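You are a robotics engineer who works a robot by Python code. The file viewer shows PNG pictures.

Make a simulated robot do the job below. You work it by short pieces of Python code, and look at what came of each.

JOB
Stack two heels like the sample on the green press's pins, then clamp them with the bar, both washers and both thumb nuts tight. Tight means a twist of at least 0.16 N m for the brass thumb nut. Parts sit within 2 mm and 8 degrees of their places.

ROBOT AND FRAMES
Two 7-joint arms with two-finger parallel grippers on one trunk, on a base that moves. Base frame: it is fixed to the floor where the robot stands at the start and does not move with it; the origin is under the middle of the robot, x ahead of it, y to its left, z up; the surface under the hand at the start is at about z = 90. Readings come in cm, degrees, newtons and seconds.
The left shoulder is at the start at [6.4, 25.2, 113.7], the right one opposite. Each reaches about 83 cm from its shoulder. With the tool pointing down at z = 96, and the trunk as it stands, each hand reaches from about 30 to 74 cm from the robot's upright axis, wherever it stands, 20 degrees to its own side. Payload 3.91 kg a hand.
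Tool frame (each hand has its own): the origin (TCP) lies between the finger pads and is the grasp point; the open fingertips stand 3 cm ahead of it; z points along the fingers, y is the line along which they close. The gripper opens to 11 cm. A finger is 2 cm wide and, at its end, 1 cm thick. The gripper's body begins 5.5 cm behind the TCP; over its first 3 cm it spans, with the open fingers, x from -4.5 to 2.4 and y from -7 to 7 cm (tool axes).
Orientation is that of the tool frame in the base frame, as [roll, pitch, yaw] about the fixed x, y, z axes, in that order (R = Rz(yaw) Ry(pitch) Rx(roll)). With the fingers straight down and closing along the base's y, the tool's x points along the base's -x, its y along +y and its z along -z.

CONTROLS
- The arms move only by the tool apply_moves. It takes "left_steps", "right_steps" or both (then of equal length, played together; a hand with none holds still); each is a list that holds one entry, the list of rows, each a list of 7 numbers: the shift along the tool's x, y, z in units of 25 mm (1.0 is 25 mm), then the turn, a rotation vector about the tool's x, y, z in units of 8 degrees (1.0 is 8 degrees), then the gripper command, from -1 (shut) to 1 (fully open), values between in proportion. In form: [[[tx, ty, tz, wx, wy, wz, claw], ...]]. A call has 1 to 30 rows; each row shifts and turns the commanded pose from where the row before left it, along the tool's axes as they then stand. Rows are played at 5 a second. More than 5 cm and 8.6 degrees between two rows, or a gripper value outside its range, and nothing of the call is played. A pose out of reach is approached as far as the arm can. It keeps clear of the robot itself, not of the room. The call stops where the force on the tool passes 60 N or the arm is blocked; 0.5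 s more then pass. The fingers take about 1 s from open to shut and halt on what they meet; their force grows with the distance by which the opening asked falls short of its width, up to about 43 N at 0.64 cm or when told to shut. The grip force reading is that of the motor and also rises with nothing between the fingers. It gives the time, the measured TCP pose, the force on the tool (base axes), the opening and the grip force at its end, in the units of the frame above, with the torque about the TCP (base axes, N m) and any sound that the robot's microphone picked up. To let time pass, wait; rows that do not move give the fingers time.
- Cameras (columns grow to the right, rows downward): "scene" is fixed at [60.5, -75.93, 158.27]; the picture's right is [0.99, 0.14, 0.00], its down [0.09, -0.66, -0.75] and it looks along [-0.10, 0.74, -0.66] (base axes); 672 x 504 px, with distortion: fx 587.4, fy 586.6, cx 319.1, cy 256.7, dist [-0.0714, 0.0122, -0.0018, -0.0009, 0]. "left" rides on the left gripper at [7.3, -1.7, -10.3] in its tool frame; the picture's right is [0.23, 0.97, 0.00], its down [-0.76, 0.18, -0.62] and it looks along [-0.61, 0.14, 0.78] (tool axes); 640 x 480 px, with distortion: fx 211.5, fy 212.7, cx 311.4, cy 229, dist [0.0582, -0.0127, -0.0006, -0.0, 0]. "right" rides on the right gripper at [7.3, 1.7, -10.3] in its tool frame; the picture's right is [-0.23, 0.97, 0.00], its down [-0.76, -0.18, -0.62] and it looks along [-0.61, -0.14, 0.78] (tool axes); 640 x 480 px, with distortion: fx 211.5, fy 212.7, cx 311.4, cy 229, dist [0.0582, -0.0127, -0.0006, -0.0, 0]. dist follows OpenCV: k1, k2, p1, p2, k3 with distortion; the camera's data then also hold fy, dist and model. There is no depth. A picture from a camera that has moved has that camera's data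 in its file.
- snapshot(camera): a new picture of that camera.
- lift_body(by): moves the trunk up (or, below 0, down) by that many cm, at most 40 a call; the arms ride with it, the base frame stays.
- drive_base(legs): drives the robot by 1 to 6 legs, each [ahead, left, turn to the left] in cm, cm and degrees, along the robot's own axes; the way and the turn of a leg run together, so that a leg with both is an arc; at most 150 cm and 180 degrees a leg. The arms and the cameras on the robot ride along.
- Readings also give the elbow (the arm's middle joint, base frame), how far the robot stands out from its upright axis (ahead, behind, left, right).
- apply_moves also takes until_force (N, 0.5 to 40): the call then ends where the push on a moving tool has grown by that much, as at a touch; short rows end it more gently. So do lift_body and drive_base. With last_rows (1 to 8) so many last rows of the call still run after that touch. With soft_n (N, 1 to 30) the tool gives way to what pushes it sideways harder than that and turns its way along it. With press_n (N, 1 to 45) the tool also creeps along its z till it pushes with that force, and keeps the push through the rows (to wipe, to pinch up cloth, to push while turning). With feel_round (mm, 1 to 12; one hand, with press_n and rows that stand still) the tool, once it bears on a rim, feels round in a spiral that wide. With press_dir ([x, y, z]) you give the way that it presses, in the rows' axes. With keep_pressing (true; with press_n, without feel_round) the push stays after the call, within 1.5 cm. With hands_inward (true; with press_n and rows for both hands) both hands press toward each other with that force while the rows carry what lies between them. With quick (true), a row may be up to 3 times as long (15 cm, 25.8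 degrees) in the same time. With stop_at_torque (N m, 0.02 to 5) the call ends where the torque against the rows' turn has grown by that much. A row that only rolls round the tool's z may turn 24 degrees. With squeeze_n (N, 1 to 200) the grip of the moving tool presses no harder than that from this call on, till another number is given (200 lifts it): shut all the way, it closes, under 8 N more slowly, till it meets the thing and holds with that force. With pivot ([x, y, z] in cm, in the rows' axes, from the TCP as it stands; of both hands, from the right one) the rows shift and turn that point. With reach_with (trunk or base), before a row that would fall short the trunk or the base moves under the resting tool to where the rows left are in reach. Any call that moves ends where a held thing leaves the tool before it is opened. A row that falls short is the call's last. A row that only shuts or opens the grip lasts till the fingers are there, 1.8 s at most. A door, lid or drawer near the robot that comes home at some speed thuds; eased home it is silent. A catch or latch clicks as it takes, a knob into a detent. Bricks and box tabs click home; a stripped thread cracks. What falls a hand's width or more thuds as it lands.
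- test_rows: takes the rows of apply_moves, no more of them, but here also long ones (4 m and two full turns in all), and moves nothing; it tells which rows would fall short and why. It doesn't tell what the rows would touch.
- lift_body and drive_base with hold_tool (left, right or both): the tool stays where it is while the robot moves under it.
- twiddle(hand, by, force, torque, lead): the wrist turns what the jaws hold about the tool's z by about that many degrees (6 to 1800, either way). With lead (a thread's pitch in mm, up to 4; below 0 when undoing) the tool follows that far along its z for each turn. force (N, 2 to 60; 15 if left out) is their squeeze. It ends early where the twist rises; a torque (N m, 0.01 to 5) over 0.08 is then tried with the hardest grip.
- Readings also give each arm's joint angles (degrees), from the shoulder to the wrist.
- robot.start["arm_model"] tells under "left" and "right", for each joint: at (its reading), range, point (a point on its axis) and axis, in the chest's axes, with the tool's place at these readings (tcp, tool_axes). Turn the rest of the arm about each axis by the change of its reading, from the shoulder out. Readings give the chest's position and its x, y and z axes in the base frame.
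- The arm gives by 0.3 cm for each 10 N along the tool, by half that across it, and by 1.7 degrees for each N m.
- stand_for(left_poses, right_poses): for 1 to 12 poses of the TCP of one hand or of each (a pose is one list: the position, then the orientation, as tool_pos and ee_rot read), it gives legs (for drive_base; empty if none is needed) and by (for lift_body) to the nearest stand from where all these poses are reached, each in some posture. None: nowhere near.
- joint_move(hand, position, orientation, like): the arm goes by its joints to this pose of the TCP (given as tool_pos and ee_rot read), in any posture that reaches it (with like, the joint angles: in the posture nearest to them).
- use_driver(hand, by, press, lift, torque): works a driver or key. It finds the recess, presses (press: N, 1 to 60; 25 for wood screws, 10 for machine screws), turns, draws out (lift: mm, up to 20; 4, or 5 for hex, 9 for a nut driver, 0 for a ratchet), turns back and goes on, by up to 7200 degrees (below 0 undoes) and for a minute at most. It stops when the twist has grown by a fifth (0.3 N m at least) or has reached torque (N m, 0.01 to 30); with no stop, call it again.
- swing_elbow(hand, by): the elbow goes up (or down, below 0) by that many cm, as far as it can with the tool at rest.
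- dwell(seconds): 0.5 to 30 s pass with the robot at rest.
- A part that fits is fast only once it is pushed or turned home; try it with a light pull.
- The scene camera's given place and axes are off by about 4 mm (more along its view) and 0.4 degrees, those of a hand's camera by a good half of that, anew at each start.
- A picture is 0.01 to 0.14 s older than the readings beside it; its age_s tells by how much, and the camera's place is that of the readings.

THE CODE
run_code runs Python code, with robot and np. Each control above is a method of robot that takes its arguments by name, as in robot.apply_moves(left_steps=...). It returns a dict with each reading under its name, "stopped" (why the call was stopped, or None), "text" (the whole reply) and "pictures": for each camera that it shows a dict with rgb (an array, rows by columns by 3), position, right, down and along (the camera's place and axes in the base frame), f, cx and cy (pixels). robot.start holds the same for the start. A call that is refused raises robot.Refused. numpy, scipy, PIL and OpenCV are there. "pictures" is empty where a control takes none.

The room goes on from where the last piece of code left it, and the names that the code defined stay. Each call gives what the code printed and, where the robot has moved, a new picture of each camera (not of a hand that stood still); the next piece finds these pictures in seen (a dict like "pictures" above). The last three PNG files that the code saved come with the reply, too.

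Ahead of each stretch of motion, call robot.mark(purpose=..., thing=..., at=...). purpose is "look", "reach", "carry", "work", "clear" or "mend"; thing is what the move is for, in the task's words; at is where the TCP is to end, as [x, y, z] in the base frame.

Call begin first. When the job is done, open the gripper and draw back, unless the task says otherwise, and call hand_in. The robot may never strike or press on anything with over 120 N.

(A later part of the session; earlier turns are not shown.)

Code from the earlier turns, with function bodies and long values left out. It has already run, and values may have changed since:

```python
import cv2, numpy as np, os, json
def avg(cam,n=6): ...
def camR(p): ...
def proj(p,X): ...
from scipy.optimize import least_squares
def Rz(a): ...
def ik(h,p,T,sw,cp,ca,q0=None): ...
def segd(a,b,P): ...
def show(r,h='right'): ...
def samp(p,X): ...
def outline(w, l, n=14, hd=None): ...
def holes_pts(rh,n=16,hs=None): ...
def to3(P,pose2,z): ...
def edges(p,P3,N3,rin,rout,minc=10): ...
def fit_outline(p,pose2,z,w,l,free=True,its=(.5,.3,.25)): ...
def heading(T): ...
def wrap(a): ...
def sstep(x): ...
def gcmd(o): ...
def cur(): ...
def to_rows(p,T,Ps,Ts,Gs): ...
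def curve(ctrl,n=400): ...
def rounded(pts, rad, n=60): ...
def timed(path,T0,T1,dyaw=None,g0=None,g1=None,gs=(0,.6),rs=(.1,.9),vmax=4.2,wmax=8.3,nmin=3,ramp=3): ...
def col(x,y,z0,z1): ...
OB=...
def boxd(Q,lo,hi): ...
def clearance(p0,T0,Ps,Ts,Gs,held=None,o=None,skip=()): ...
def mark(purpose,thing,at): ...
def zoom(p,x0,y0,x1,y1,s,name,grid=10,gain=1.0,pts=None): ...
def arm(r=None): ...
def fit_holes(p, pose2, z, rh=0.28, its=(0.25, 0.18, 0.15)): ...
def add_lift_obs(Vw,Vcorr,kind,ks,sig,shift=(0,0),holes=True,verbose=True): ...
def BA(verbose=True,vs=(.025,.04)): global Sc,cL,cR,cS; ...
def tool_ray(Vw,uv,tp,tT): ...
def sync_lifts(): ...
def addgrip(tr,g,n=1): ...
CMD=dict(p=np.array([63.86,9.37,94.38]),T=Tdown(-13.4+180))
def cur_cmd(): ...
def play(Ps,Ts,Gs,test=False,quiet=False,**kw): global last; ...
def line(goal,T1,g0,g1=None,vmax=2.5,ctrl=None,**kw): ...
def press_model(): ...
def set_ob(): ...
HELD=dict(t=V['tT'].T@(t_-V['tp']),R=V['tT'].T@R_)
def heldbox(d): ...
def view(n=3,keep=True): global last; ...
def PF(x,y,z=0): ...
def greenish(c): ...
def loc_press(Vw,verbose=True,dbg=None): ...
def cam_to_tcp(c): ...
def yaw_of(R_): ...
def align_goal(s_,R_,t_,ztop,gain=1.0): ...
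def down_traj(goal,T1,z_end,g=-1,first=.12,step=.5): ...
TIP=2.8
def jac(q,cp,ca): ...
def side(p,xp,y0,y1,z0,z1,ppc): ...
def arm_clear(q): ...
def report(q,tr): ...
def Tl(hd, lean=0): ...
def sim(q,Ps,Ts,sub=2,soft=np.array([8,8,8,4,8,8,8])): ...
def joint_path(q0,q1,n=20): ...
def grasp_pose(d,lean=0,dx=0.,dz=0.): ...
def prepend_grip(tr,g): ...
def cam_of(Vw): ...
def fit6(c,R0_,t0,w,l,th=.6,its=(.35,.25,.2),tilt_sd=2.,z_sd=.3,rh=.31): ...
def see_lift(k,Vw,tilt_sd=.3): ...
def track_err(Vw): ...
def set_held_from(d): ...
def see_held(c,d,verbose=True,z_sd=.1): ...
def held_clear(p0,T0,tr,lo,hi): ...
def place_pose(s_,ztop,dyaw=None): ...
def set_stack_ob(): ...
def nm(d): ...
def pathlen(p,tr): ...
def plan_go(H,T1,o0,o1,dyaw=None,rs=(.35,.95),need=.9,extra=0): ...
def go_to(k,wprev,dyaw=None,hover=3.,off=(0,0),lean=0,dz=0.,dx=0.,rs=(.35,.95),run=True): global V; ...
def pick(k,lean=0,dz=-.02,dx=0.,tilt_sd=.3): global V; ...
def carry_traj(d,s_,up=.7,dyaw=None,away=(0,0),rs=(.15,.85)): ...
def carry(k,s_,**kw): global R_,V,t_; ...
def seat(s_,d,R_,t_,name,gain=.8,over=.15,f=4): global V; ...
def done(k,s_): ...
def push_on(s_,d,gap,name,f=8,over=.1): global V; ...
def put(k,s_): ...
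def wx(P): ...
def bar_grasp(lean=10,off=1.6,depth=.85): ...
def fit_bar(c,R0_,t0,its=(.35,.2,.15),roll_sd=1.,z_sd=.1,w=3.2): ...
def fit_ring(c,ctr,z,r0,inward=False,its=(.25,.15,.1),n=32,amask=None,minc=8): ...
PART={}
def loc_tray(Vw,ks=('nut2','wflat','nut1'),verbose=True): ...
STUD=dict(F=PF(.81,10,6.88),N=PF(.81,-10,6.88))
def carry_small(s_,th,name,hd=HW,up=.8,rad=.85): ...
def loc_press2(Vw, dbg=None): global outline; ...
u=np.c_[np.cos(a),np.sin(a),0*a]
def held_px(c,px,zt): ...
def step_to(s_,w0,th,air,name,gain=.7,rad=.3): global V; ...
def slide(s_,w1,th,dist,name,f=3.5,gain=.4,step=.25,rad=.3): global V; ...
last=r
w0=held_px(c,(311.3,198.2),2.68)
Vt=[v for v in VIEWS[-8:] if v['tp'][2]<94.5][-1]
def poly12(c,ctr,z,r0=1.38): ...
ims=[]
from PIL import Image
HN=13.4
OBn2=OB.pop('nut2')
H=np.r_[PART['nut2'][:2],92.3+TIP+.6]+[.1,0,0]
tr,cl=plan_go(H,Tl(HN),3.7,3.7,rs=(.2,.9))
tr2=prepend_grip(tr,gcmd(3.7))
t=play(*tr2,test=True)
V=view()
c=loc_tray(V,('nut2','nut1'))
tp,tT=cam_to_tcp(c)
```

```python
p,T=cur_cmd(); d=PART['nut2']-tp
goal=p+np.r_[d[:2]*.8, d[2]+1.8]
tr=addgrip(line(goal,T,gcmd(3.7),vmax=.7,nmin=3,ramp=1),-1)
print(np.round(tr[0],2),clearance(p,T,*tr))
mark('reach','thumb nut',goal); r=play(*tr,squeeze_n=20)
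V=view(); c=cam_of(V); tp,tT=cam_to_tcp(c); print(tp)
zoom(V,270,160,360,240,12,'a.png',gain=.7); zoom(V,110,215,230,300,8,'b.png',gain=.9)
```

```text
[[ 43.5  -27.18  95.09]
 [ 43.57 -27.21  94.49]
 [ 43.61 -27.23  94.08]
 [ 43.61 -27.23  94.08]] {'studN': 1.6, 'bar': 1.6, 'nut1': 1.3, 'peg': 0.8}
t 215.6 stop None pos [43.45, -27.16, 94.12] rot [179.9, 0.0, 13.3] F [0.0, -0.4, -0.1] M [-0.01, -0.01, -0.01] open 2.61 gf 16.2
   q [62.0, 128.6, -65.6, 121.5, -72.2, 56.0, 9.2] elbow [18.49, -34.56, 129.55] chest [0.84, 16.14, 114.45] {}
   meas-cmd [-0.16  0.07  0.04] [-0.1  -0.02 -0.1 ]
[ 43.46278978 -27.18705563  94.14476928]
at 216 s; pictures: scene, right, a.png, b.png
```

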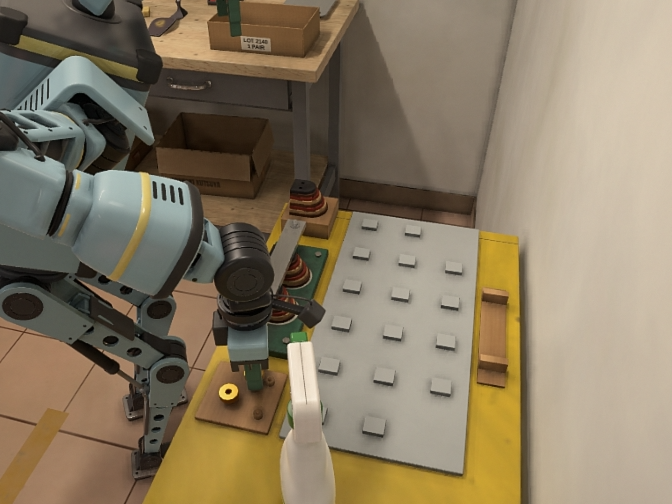

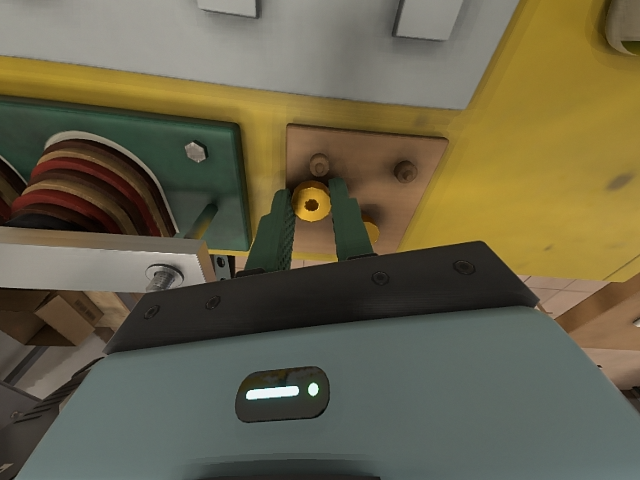

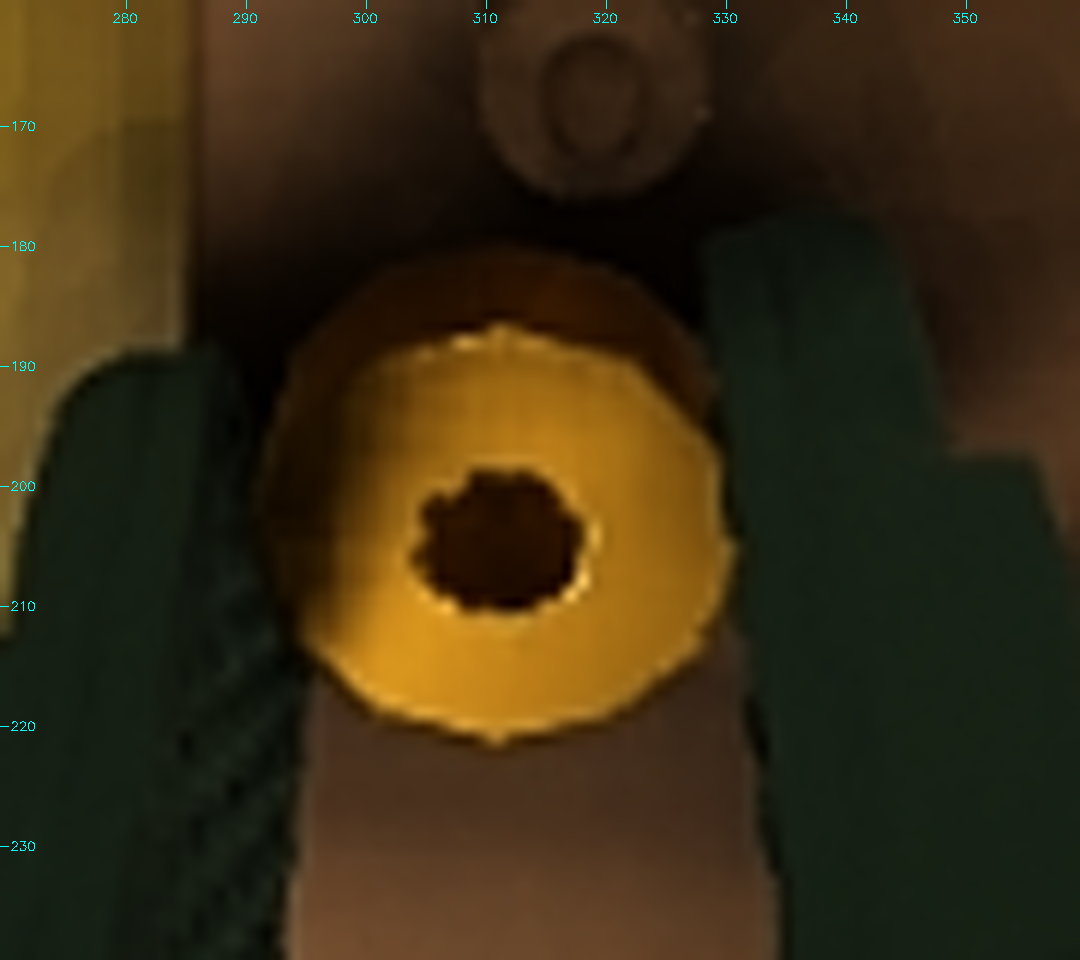

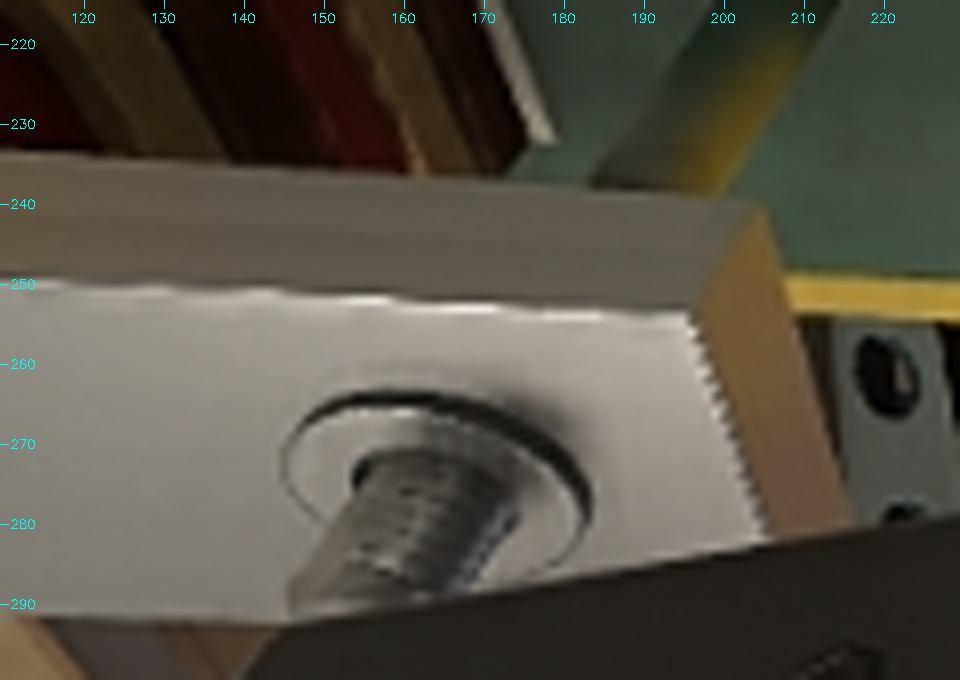

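```python
def nut_fit(c,ctr,z):
    a,rr=poly12(c,ctr,z); ok=~np.isnan(rr); best=[]
    for ph in np.arange(0,30,3):
        def f(x):
            E=np.c_[np.cos(a),np.sin(a)][ok]*rr[ok,None]-x[:2]; an=np.degrees(np.arctan2(E[:,1],E[:,0])); d=(an-x[2]+15)%30-15
            return np.linalg.norm(E,axis=1)*np.cos(np.radians(d))-x[3]
        s=least_squares(f,[0,0,ph,1.31],loss='cauchy',f_scale=.01); best.append((s.cost,s.x))
    x=min(best,key=lambda b:b[0])[1]; return np.r_[ctr[:2]+x[:2],z],x[2]%30,x[3]
c=cam_of(V); tp,tT=cam_to_tcp(c)
w=held_px(c,(311.2,204.5),1.8); print(w,HELD['t'])
print(nut_fit(c,w,w[2])); print(fit_ring(c,w,w[2],.44,True)[:3])
for h in(1.1,1.2,1.3,1.4,1.5):
    P=proj(c,w+u*1.33-[0,0,h]); print(h,P[:,1].min())
HELD['R']=tT.T@Rz(HN)
zoom(V,280,170,345,230,16,'a.png',gain=.6,pts=proj(c,np.r_[w+u*1.33-[0,0,1.35],w+u*1.33,w+u*.44]))
```

```text
[ 43.43779806 -27.20796023  92.34483357] [-0.02770549  0.00790952  1.8       ]
(array([ 43.40470009, -27.2063435 ,  92.34483357]), np.float64(12.507256863362405), np.float64(1.2944165523949454))
(array([ 43.41628995, -27.19653486,  92.34483357]), np.float64(0.47478381257078234), np.float64(0.01416785688048372))
1.1 178.7182848201681
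1.2 178.06163747659141
1.3 177.41193376581776
1.4 176.76906242647527
1.5 176.13291460504007
at 216 s; pictures: a.png
```

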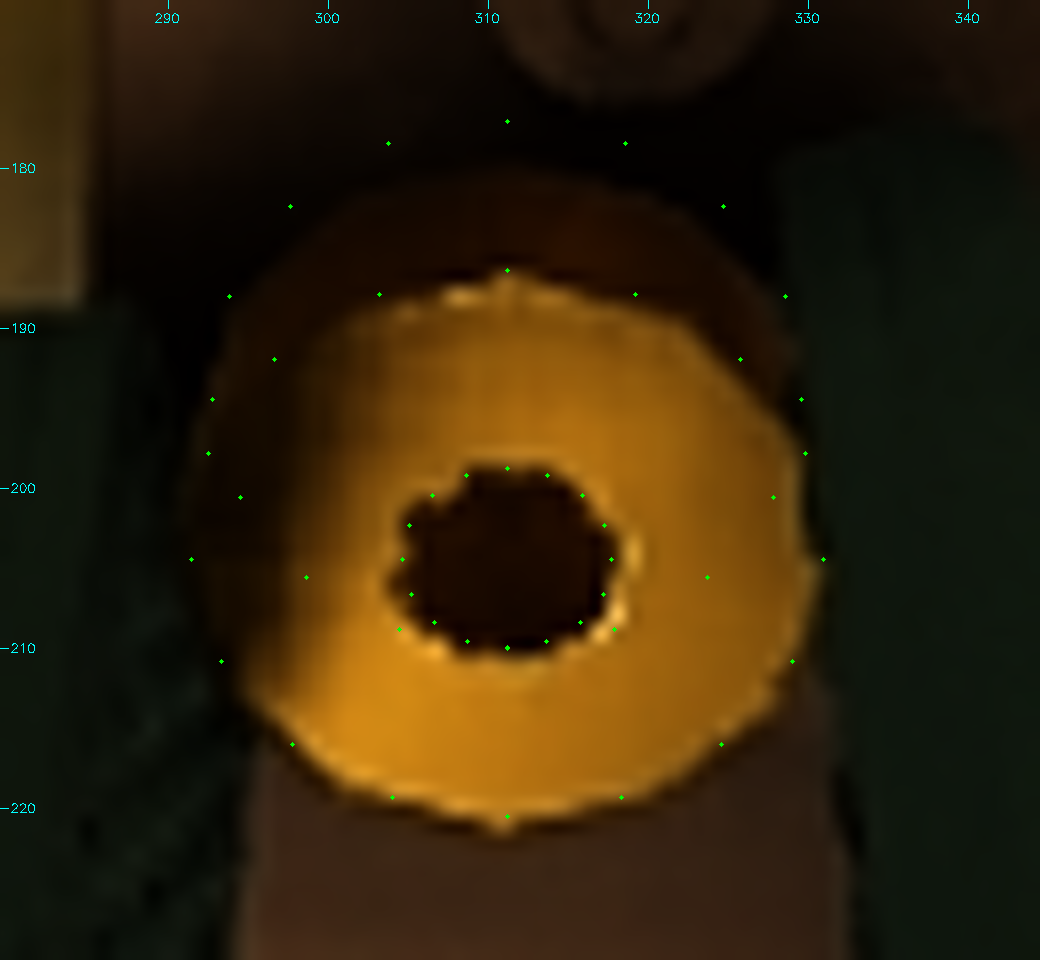

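```python
w=np.array([43.41,-27.2,w[2]]); HELD['t']=tT.T@(w-tp); print(HELD['t']); NPX=proj(c,w)
goal=carry_small('N',1.4,'thumb nut',hd=HN,up=.6,rad=1.36)
V=view(); c=loc_press2(V); tp,tT=cam_to_tcp(c); w0=tp+tT@HELD['t']; print('off',np.round(w0-STUD['N']-[0,0,1.4],2))
zoom(V,275,160,345,230,14,'a.png',gain=.7,pts=proj(c,np.r_[STUD['N']+u*.3,w0+u*.44]))
S=avg('scene',6); zoom(S,215,285,285,420,8,'b.png',gain=.8)
```

```text
[-0.05292701 -0.0062316   1.79996744]
Traceback (most recent call last):
  File "code90", line 2, in <module>
    goal=carry_small('N',1.4,'thumb nut',hd=HN,up=.6,rad=1.36)
  File "code72", line 24, in carry_small
    else: raise RuntimeError(cl)
          ^^^^^^^^^^^^^^^^^^^^^^
RuntimeError: {'studN': 1.3, 'stackB': 3.5, 'bar': 2.0, 'nut1': 1.4, 'peg': 0.8, 'held-studN': 0.2, 'held-bar': 1.7, 'held-nut1': 1.5, 'held-peg': 0.5}
at 216 s; pictures: none, as the robot has not moved
```

```python
goal=carry_small('N',1.4,'thumb nut',hd=HN,up=.8,rad=1.36)
V=view(); c=loc_press2(V); tp,tT=cam_to_tcp(c); w0=tp+tT@HELD['t']; print('off',np.round(w0-STUD['N']-[0,0,1.4],2))
zoom(V,275,160,345,230,14,'a.png',gain=.7,pts=proj(c,np.r_[STUD['N']+u*.3,w0+u*.44]))
S=avg('scene',6); zoom(S,215,285,285,420,8,'b.png',gain=.8)
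```

```text
8 {'studN': 1.4, 'stackB': 3.7, 'bar': 1.6, 'nut1': 1.4, 'peg': 0.8, 'held-studN': 0.4, 'held-bar': 1.8, 'held-nut1': 1.5, 'held-peg': 0.5} every row is in reach bottle 10.0 sw 57 q [61, 134, -47, 129, -63, 66, 18] margin 12(j2)
t 217.7 stop None pos [42.51, -20.26, 102.42] rot [179.9, 0.0, 13.3] F [0.6, -1.0, 0.0] M [0.03, -0.01, -0.03] open 2.61 gf 16.6
   q [61.1, 134.3, -47.1, 129.0, -63.0, 66.3, 17.8] elbow [16.67, -32.71, 132.4] chest [0.86, 16.14, 114.38] {}
   meas-cmd [-0.26 -0.09 -0.18] [-0.1  -0.02 -0.1 ]
press fit [-0.111  0.01  -0.016 -0.009  0.083  0.033] edges 76 med 0.004 screws [ 0.17 -0.05  0.09 -0.05]
off [-0.28 -0.03  0.68]
at 218 s; pictures: scene, right, a.png, b.png
```

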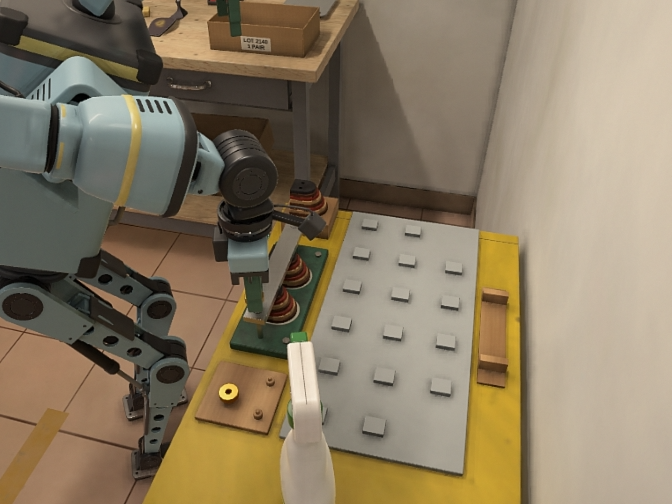

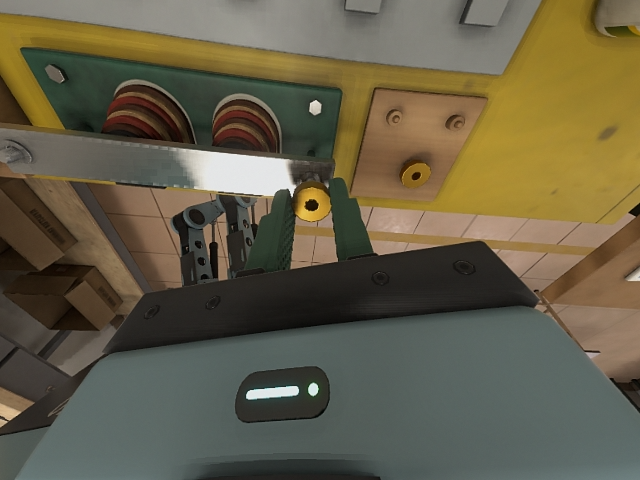

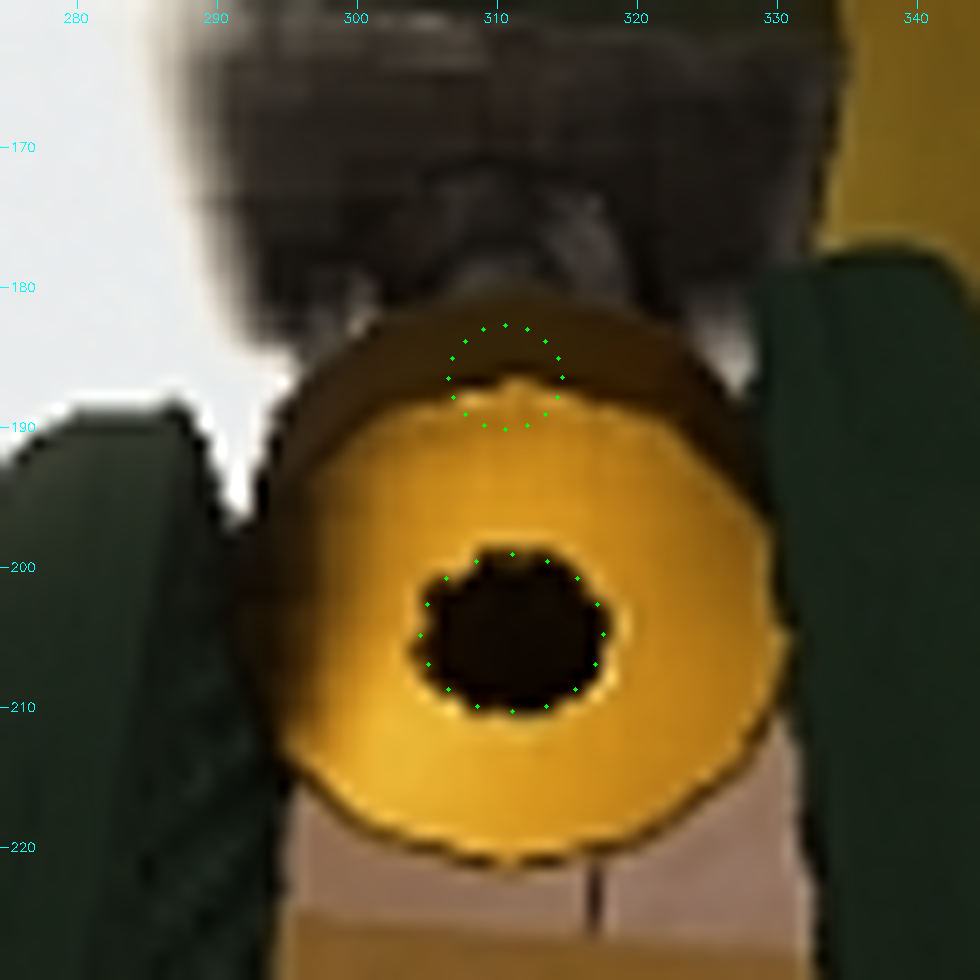

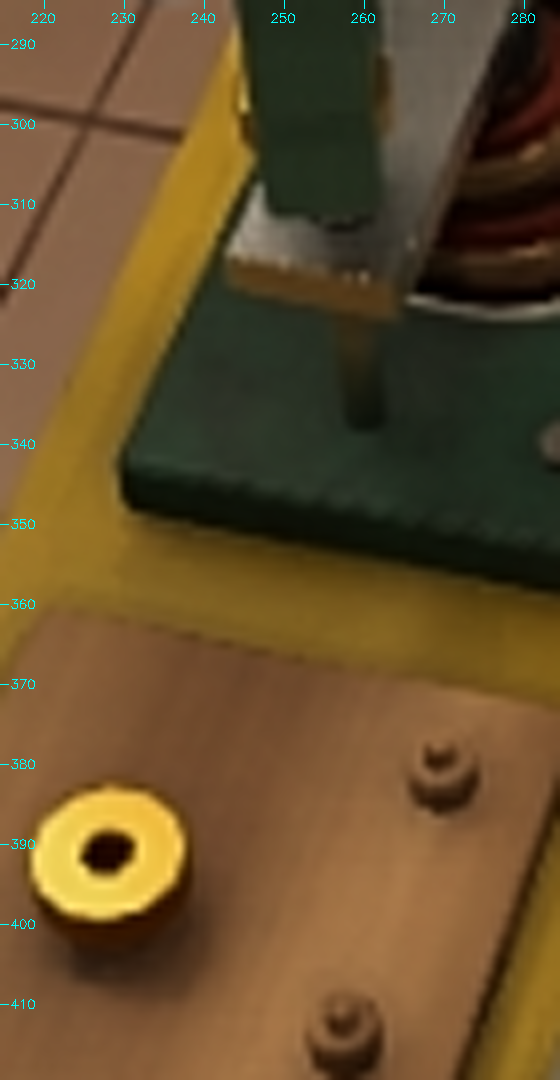

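```python
w1=step_to('N',w0,1.4,.22,'thumb nut',gain=.75)
```

```text
t 218.6 stop None pos [42.84, -20.25, 102.06] rot [179.9, 0.0, 13.3] F [-0.1, -0.5, -0.4] M [-0.02, -0.02, 0.01] open 2.61 gf 16.4
   q [60.6, 133.8, -47.3, 128.8, -63.5, 65.8, 18.0] elbow [17.21, -32.73, 132.33] chest [0.85, 16.15, 114.38] {}
   meas-cmd [-0.13 -0.1  -0.08] [-0.1  -0.02 -0.1 ]
press fit [-0.021  0.211 -0.062 -0.043  0.068  0.082] edges 75 med 0.006 screws [ 0.2  -0.08  0.07  0.04]
off stud [-0.09 -0.05  0.34]
at 219 s; pictures: scene, right, a.png
```

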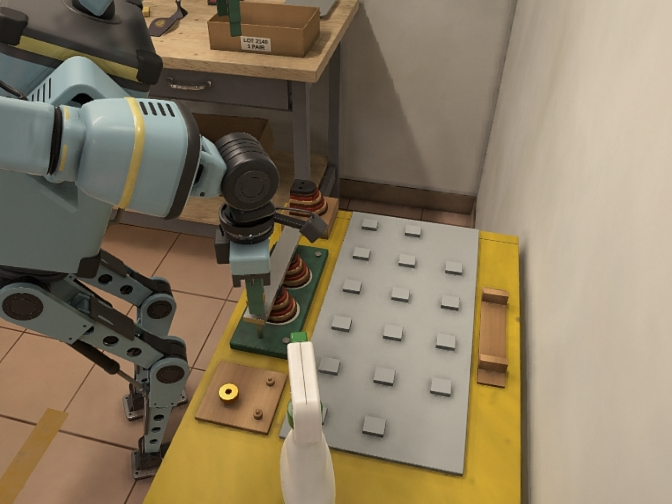

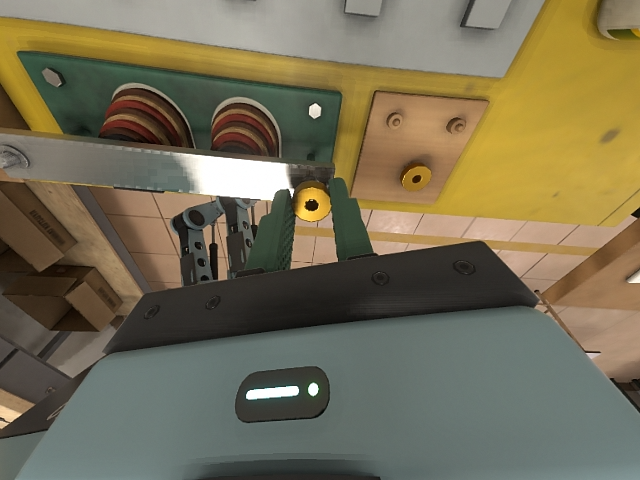

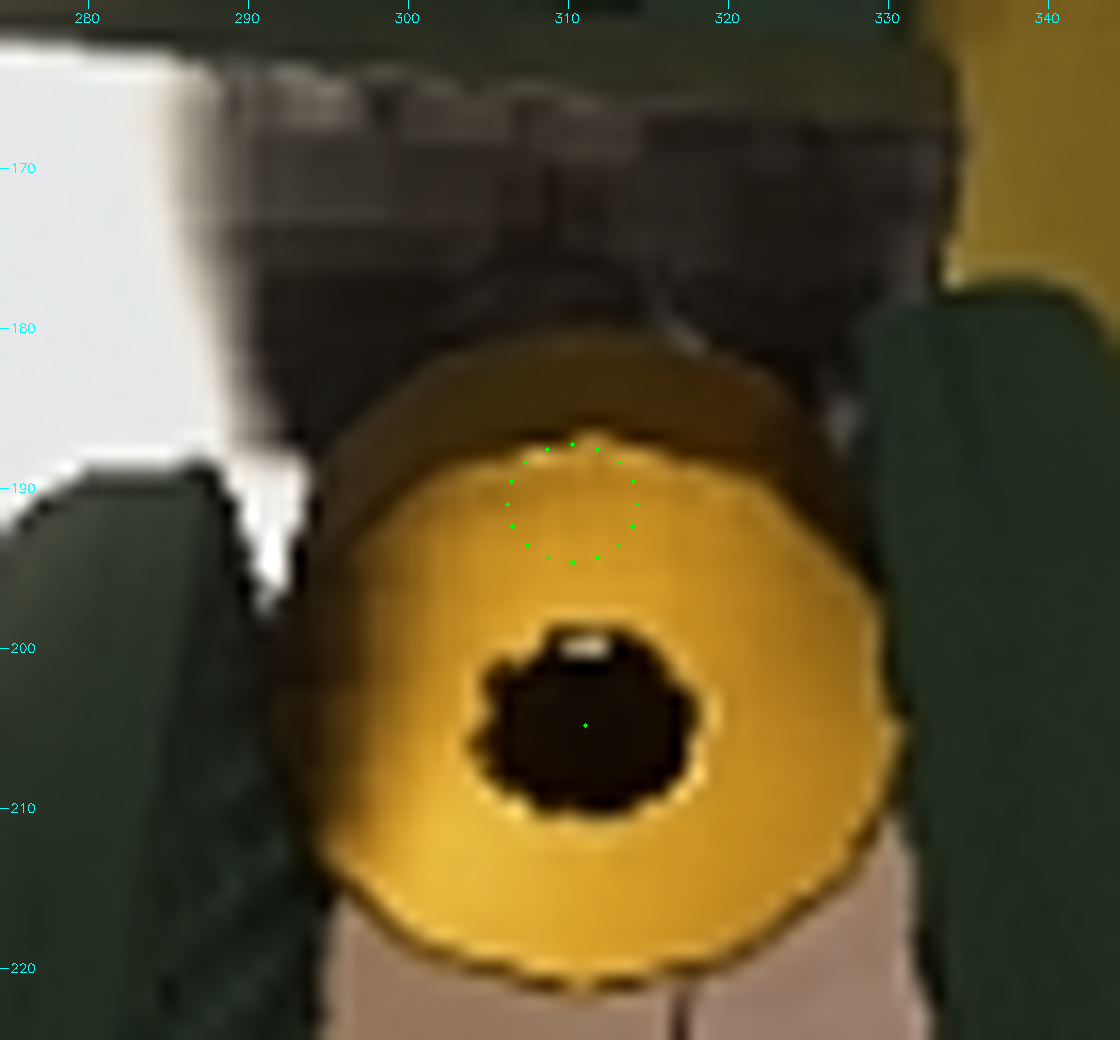

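```python
w2=slide('N',w1,1.4,1.0,'thumb nut',f=3.5,gain=.75,step=.12); print(last['text'][-700:]); print(CMD['p'])
```

```text
t 220.5 stop stopped in row 7 (right hand): the force on the tool changed by as much as was asked; the commanded pose now lies on the row's line, as far along as the tool got pos [42.91, -20.0, 101.61] rot [179.9, 0.1, 13.3] F [-0.8, -0.2, -0.3] M [-0.02, 0.01, -0.01] open 2.52 gf 18.3
   q [59.9, 133.0, -47.5, 128.8, -64.3, 65.1, 18.6] elbow [17.58, -32.93, 132.2] chest [0.85, 16.15, 114.38] {}
press fit [-0.007  0.019 -0.024 -0.013  0.079  0.082] edges 79 med 0.006 screws [ 0.18 -0.08  0.04  0.03]
off stud [ 0.12  0.06 -0.26] tips over bar 1.22
ght_contact_force: [-0.8, -0.2, -0.3]
right_ft_torque: [-0.02, 0.01, -0.01]
right_opening: 2.52
right_gripper_force: 18.3
right_joint angles: [59.9, 133.0, -47.5, 128.8, -64.3, 65.1, 18.6]
right_elbow: [17.58, -32.93, 132.2]
right joints allow a turn about the tool's z of: [160.0, -200.0]
trunk travel left (down, up): [-39.9, 11.5]
robot x, y, heading: [-3.28, 13.92, 27.6]
stands out: [43.1, 29.1, 42.6, 59.1]
chest position: [0.85, 16.15, 114.38]
chest axes: [[0.7899, 0.4145, -0.4519], [-0.4647, 0.8855, 0.0], [0.4001, 0.21, 0.8921]]
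stopped in row 7 (right hand): the force on the tool changed by as much as was asked; the commanded pose now lies on the row's line, as far along as the tool got
[ 43.04375002 -20.1060571  101.5767774 ]
at 220 s; pictures: scene, right, a.png
```

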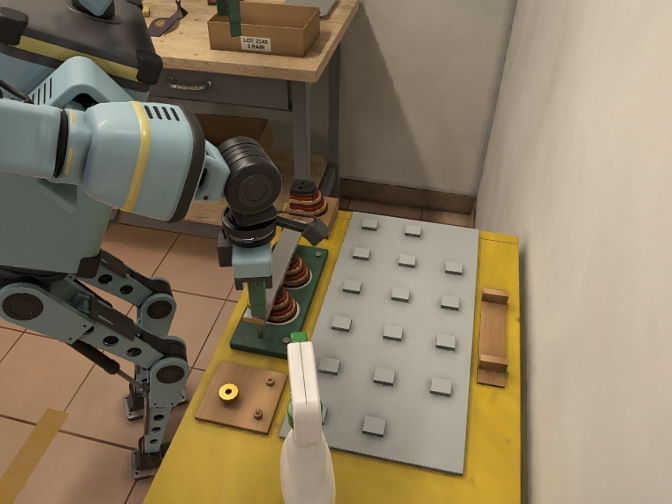

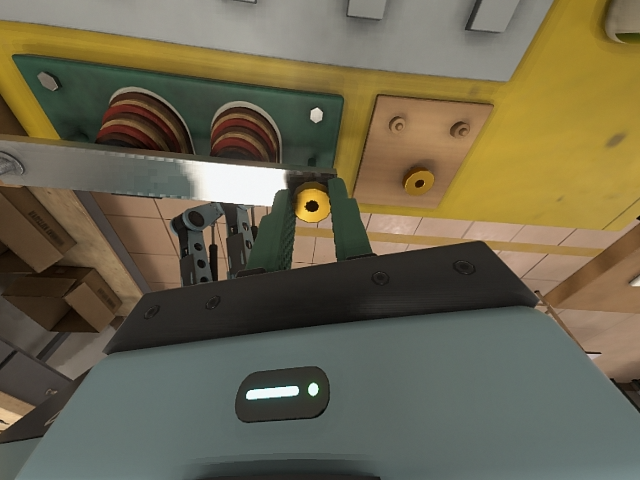

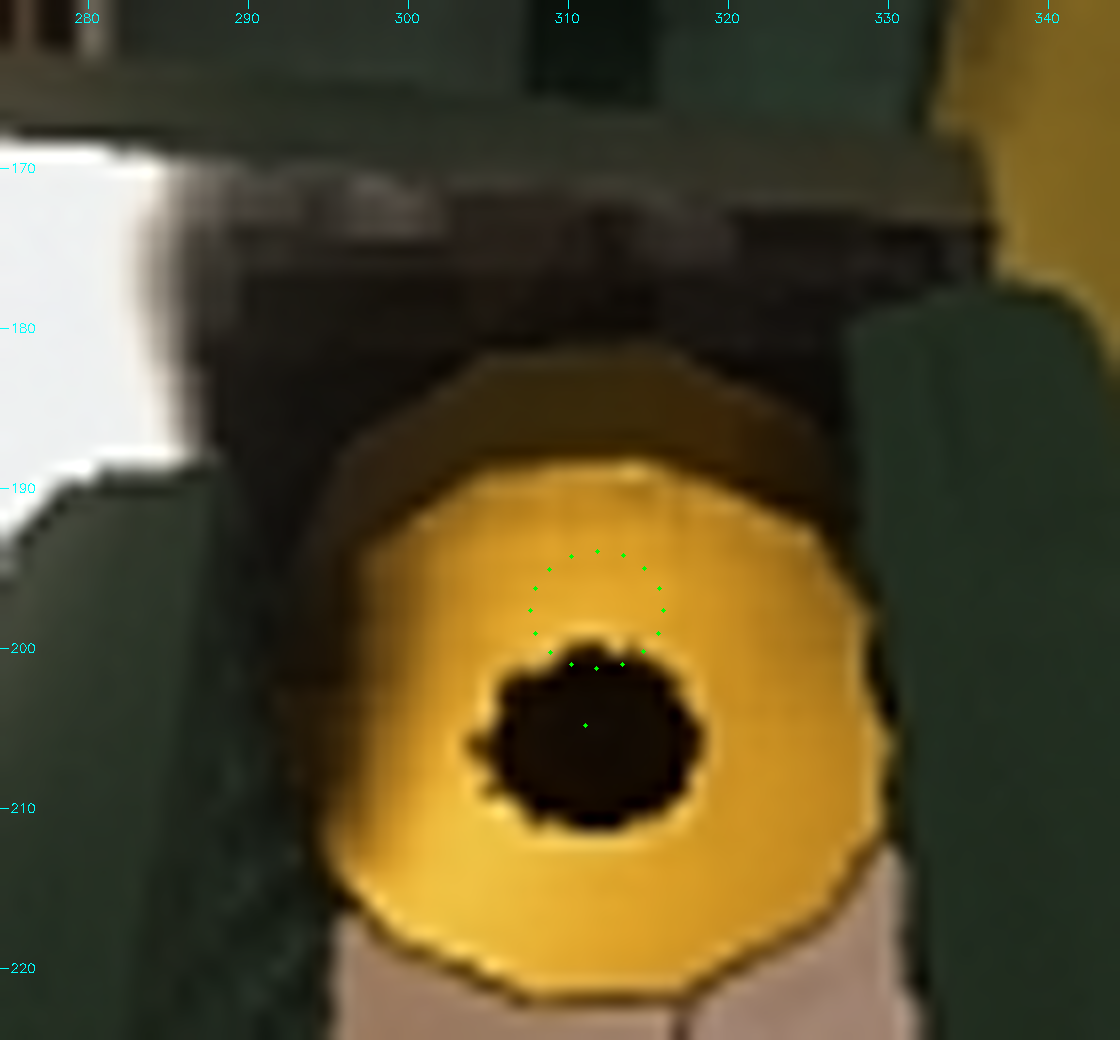

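```python
c=loc_press2(V); tp,tT=cam_to_tcp(c)
w=held_px(c,(311.7,205.6),1.8); wf=nut_fit(c,w,w[2]); print(HELD['t'],tT.T@(wf[0]-tp),wf[1:],'stud in tool',tT.T@(STUD['N']-tp))
g=-1
print(robot.test_rows(right_steps=[[[0,0,0,0,0,-3,g]]*7+[[0,0,0,0,0,3,g]]*13])['text'])
print(robot.start['arm_model']['right'])
```

```text
press fit [-0.007  0.019 -0.024 -0.013  0.079  0.082] edges 79 med 0.006 screws [ 0.18 -0.08  0.04  0.03]
[-0.11959734  0.02095316  1.8       ] [-0.1332486   0.00915643  1.79997208] (np.float64(3.505321546735223), np.float64(1.2802495806858256)) stud in tool [-0.17716498  0.01444159  2.94425298]
every row is in reach
{'at': [15.94, 140.01, 43.51, 111.4, -35.98, 90.16, -133.48], 'range': [[-66.0, 170.0], [-23.0, 147.0], [-147.0, 147.0], [2.0, 144.0], [-164.0, 164.0], [-115.0, 115.0], [-172.0, 172.0]], 'point': [[2.0, -18.2, 0.0], [2.0, -25.2, 0.0], [-0.1, -31.62, 7.35], [-3.28, -45.01, 26.39], [2.79, -39.09, 32.21], [15.6, -23.94, 38.74], [18.08, -23.94, 33.83]], 'axis': [[0.0, -1.0, 0.0], [-0.9615, 0.0, -0.2747], [-0.2104, -0.6427, 0.7366], [-0.79, 0.5557, 0.2591], [0.613, 0.7256, 0.3128], [-0.6476, 0.6881, -0.3272], [0.4509, 0.0, -0.8926]], 'slides': [False, False, False, False, False, False, False], 'tcp': [24.16, -23.94, 21.78], 'tool_axes': [[-0.8926, 0.0, -0.4509], [0.0, 1.0, 0.0], [0.4509, 0.0, -0.8926]]}
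at 220 s; pictures: scene
```

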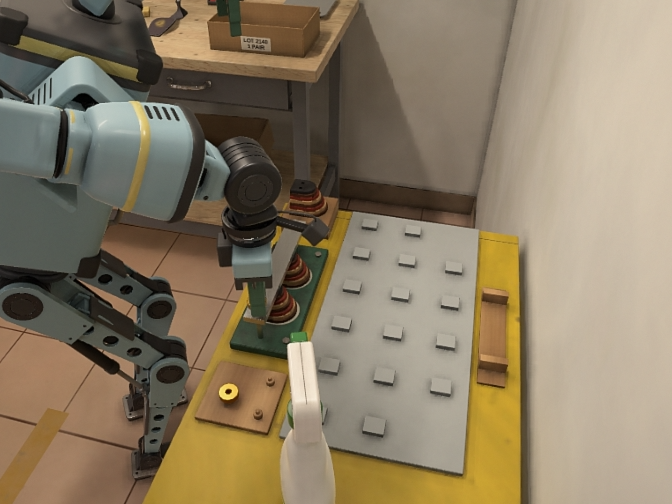

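```python
p,T=cur_cmd()
def roll_tr(p,T,angs,g=-1):
    return np.array([p]*len(angs)),[T@Rz(a) for a in angs],np.full(len(angs),g)
for angs in (np.arange(0,-169,-8),np.arange(0,145,8),np.r_[np.arange(0,-169,-8),np.arange(-168,145,8)]):
    tr=roll_tr(p,T,angs); print(report(last['right_joint angles'],tr)[0],clearance(p,T,*tr,o=3.4))
```

```text
bottle 16.3 sw 77 q [82, 122, -55, 129, -74, 83, -143] margin 14(j2) {'studN': 1.0, 'pinsB': 3.2, 'stackB': 2.6, 'bar': 1.3}
bottle 17.2 sw 47 q [51, 139, -46, 129, -58, 57, 157] margin 8(j2) {'studN': 1.0, 'pinsB': 3.2, 'stackB': 2.6, 'bar': 1.3}
bottle 16.3 sw 47 q [51, 139, -46, 129, -58, 57, 157] margin 8(j2) {'studN': 1.0, 'pinsB': 3.2, 'stackB': 2.6, 'bar': 1.3}
at 220 s; pictures: none, as the robot has not moved
```

```python
mark('work','thumb nut',cur()[0])
rows=[[0,0,0,0,0,0,-1]]*1+[[0,0,0,0,0,1.0,-1]]*17
r=robot.apply_moves(right_steps=[rows],press_n=4,pivot=[-.14,.01,0],stop_at_torque=.08); last=r; show(r); print(r['text'][-500:])
V=view(); zoom(V,275,160,345,230,14,'a.png',gain=.7)
S=avg('scene',6); zoom(S,215,265,295,345,12,'b.png',gain=.8)
```

```text
t 224.6 stop None pos [42.61, -20.43, 101.53] rot [180.0, -0.1, -122.7] F [-4.6, -3.4, 3.4] M [-0.05, -0.02, 0.02] open 2.52 gf 18.1
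   q [39.9, 148.0, -47.3, 129.1, -46.2, 45.9, 138.6] elbow [19.44, -24.43, 140.29] chest [0.86, 16.21, 114.5] {}
ft_torque: [-0.05, -0.02, 0.02]
right_opening: 2.52
right_gripper_force: 18.1
right_joint angles: [39.9, 148.0, -47.3, 129.1, -46.2, 45.9, 138.6]
right_elbow: [19.44, -24.43, 140.29]
right joints allow a turn about the tool's z of: [30.0, -330.0]
trunk travel left (down, up): [-39.9, 11.5]
robot x, y, heading: [-3.28, 13.92, 27.6]
stands out: [43.0, 29.2, 42.6, 57.8]
chest position: [0.86, 16.21, 114.5]
chest axes: [[0.7903, 0.4145, -0.4513], [-0.4646, 0.8855, -0.0001], [0.3996, 0.2097, 0.8924]]
at 225 s; pictures: scene, right, a.png, b.png
```

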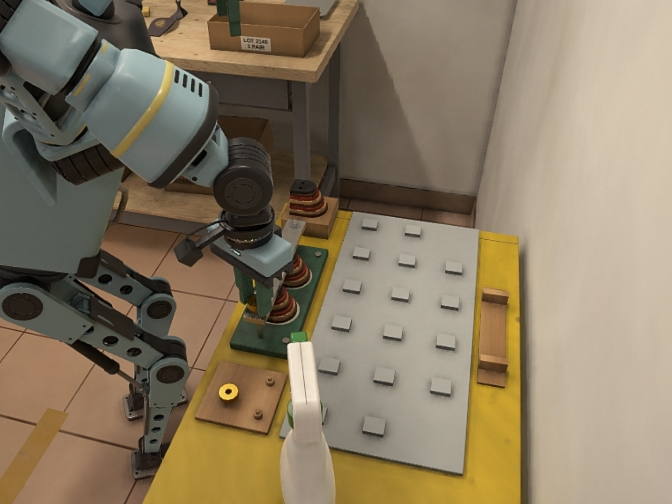

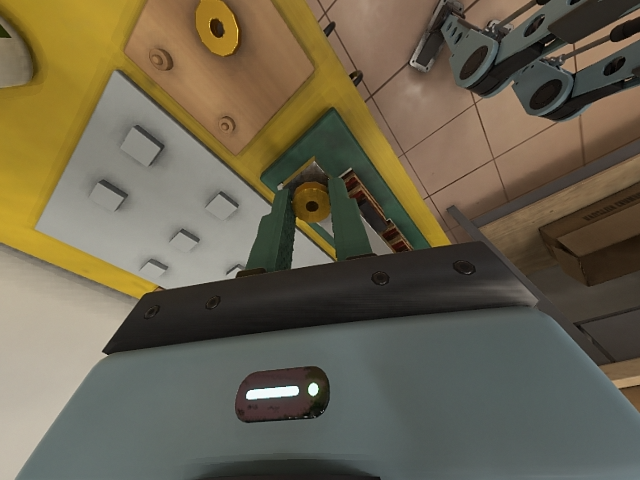

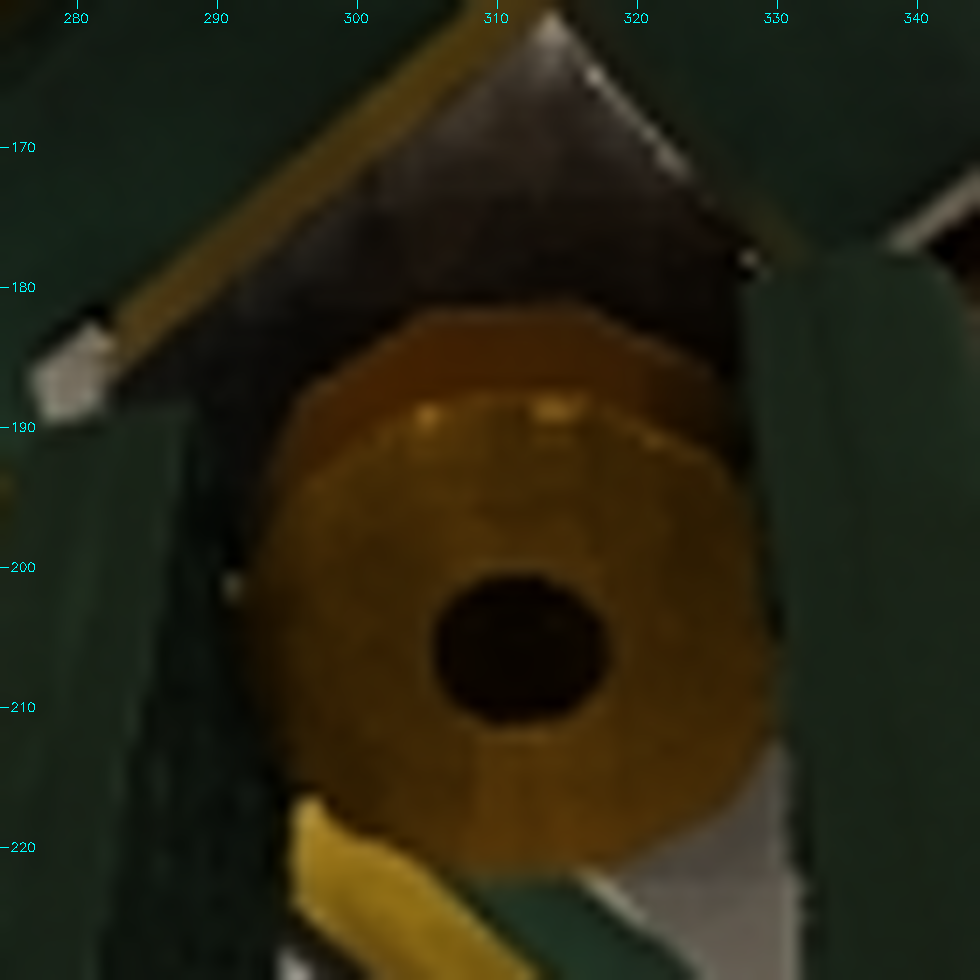

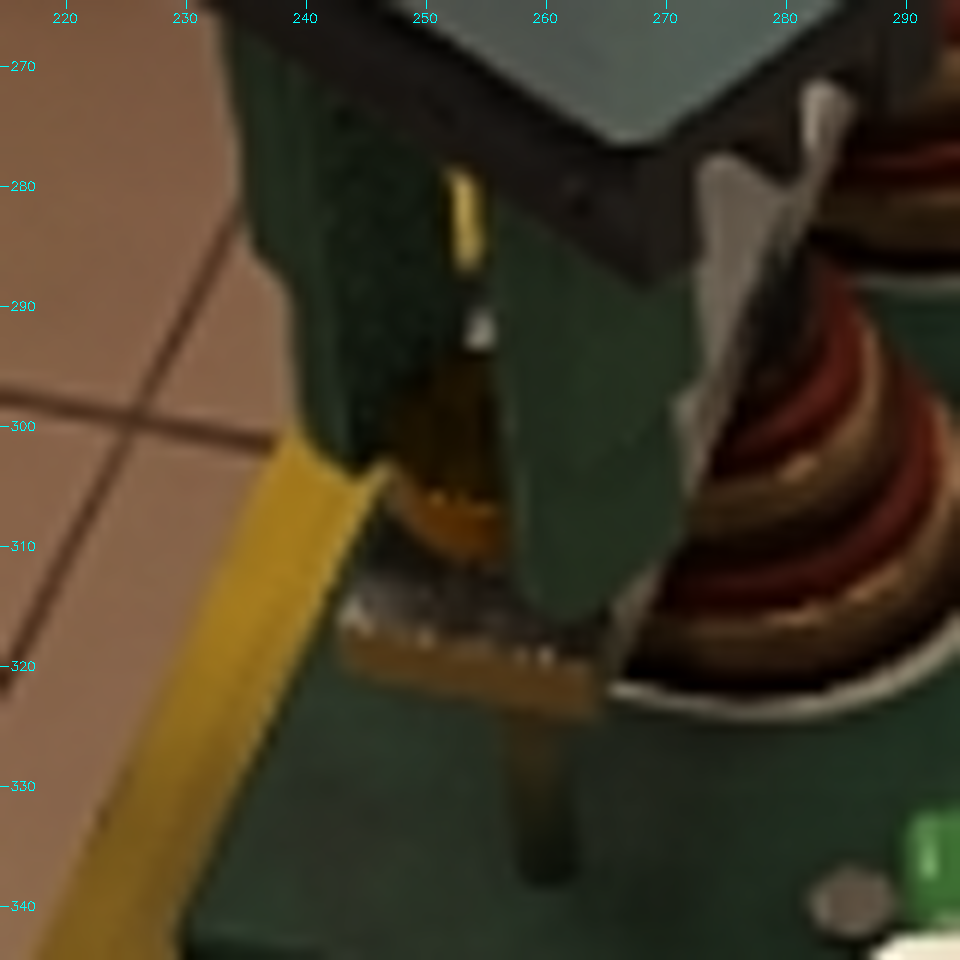

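```python
mark('work','thumb nut',cur()[0]-[0,0,.25])
r=robot.twiddle(hand='right',by=720,force=15,torque=.06,lead=1.25); last=r; show(r); print(r['text'][-700:])
V=view(); zoom(V,275,160,345,230,14,'a.png',gain=.7)
S=avg('scene',6); zoom(S,215,265,295,345,12,'b.png',gain=.8)
```

```text
t 274.1 stop None pos [42.71, -20.17, 101.26] rot [-179.8, -0.2, -123.4] F [0.4, 0.6, -0.4] M [0.0, -0.01, 0.03] open 3.94 gf 0.0
   q [41.2, 146.7, -47.0, 129.4, -48.5, 46.8, 141.5] elbow [19.29, -25.45, 139.61] chest [0.89, 16.13, 114.55] {'left_mean force': [0.21, 0.16, 0.26], 'right_mean force': [-0.15, -0.03, -0.15]}
 23.5, -71.2, 107.3, 121.7, -108.5, 93.0]
left_elbow: [11.15, 61.95, 127.78]
right_tool_pos: [42.71, -20.17, 101.26]
right_ee_rot: [-179.8, -0.2, -123.4]
right_contact_force: [0.4, 0.6, -0.4]
right_mean force: [-0.15, -0.03, -0.15]
right_ft_torque: [0.0, -0.01, 0.03]
right_opening: 3.94
right_gripper_force: 0.0
right_joint angles: [41.2, 146.7, -47.0, 129.4, -48.5, 46.8, 141.5]
right_elbow: [19.29, -25.45, 139.61]
trunk travel left (down, up): [-39.9, 11.5]
robot x, y, heading: [-3.28, 13.92, 27.6]
stands out: [43.1, 29.1, 42.6, 57.7]
chest position: [0.89, 16.13, 114.55]
chest axes: [[0.7898, 0.4145, -0.4521], [-0.4647, 0.8855, 0.0], [0.4003, 0.2101, 0.892]]
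fingers rolled: 720.0
strokes: 5
at 274 s; pictures: scene, right, a.png, b.png
```

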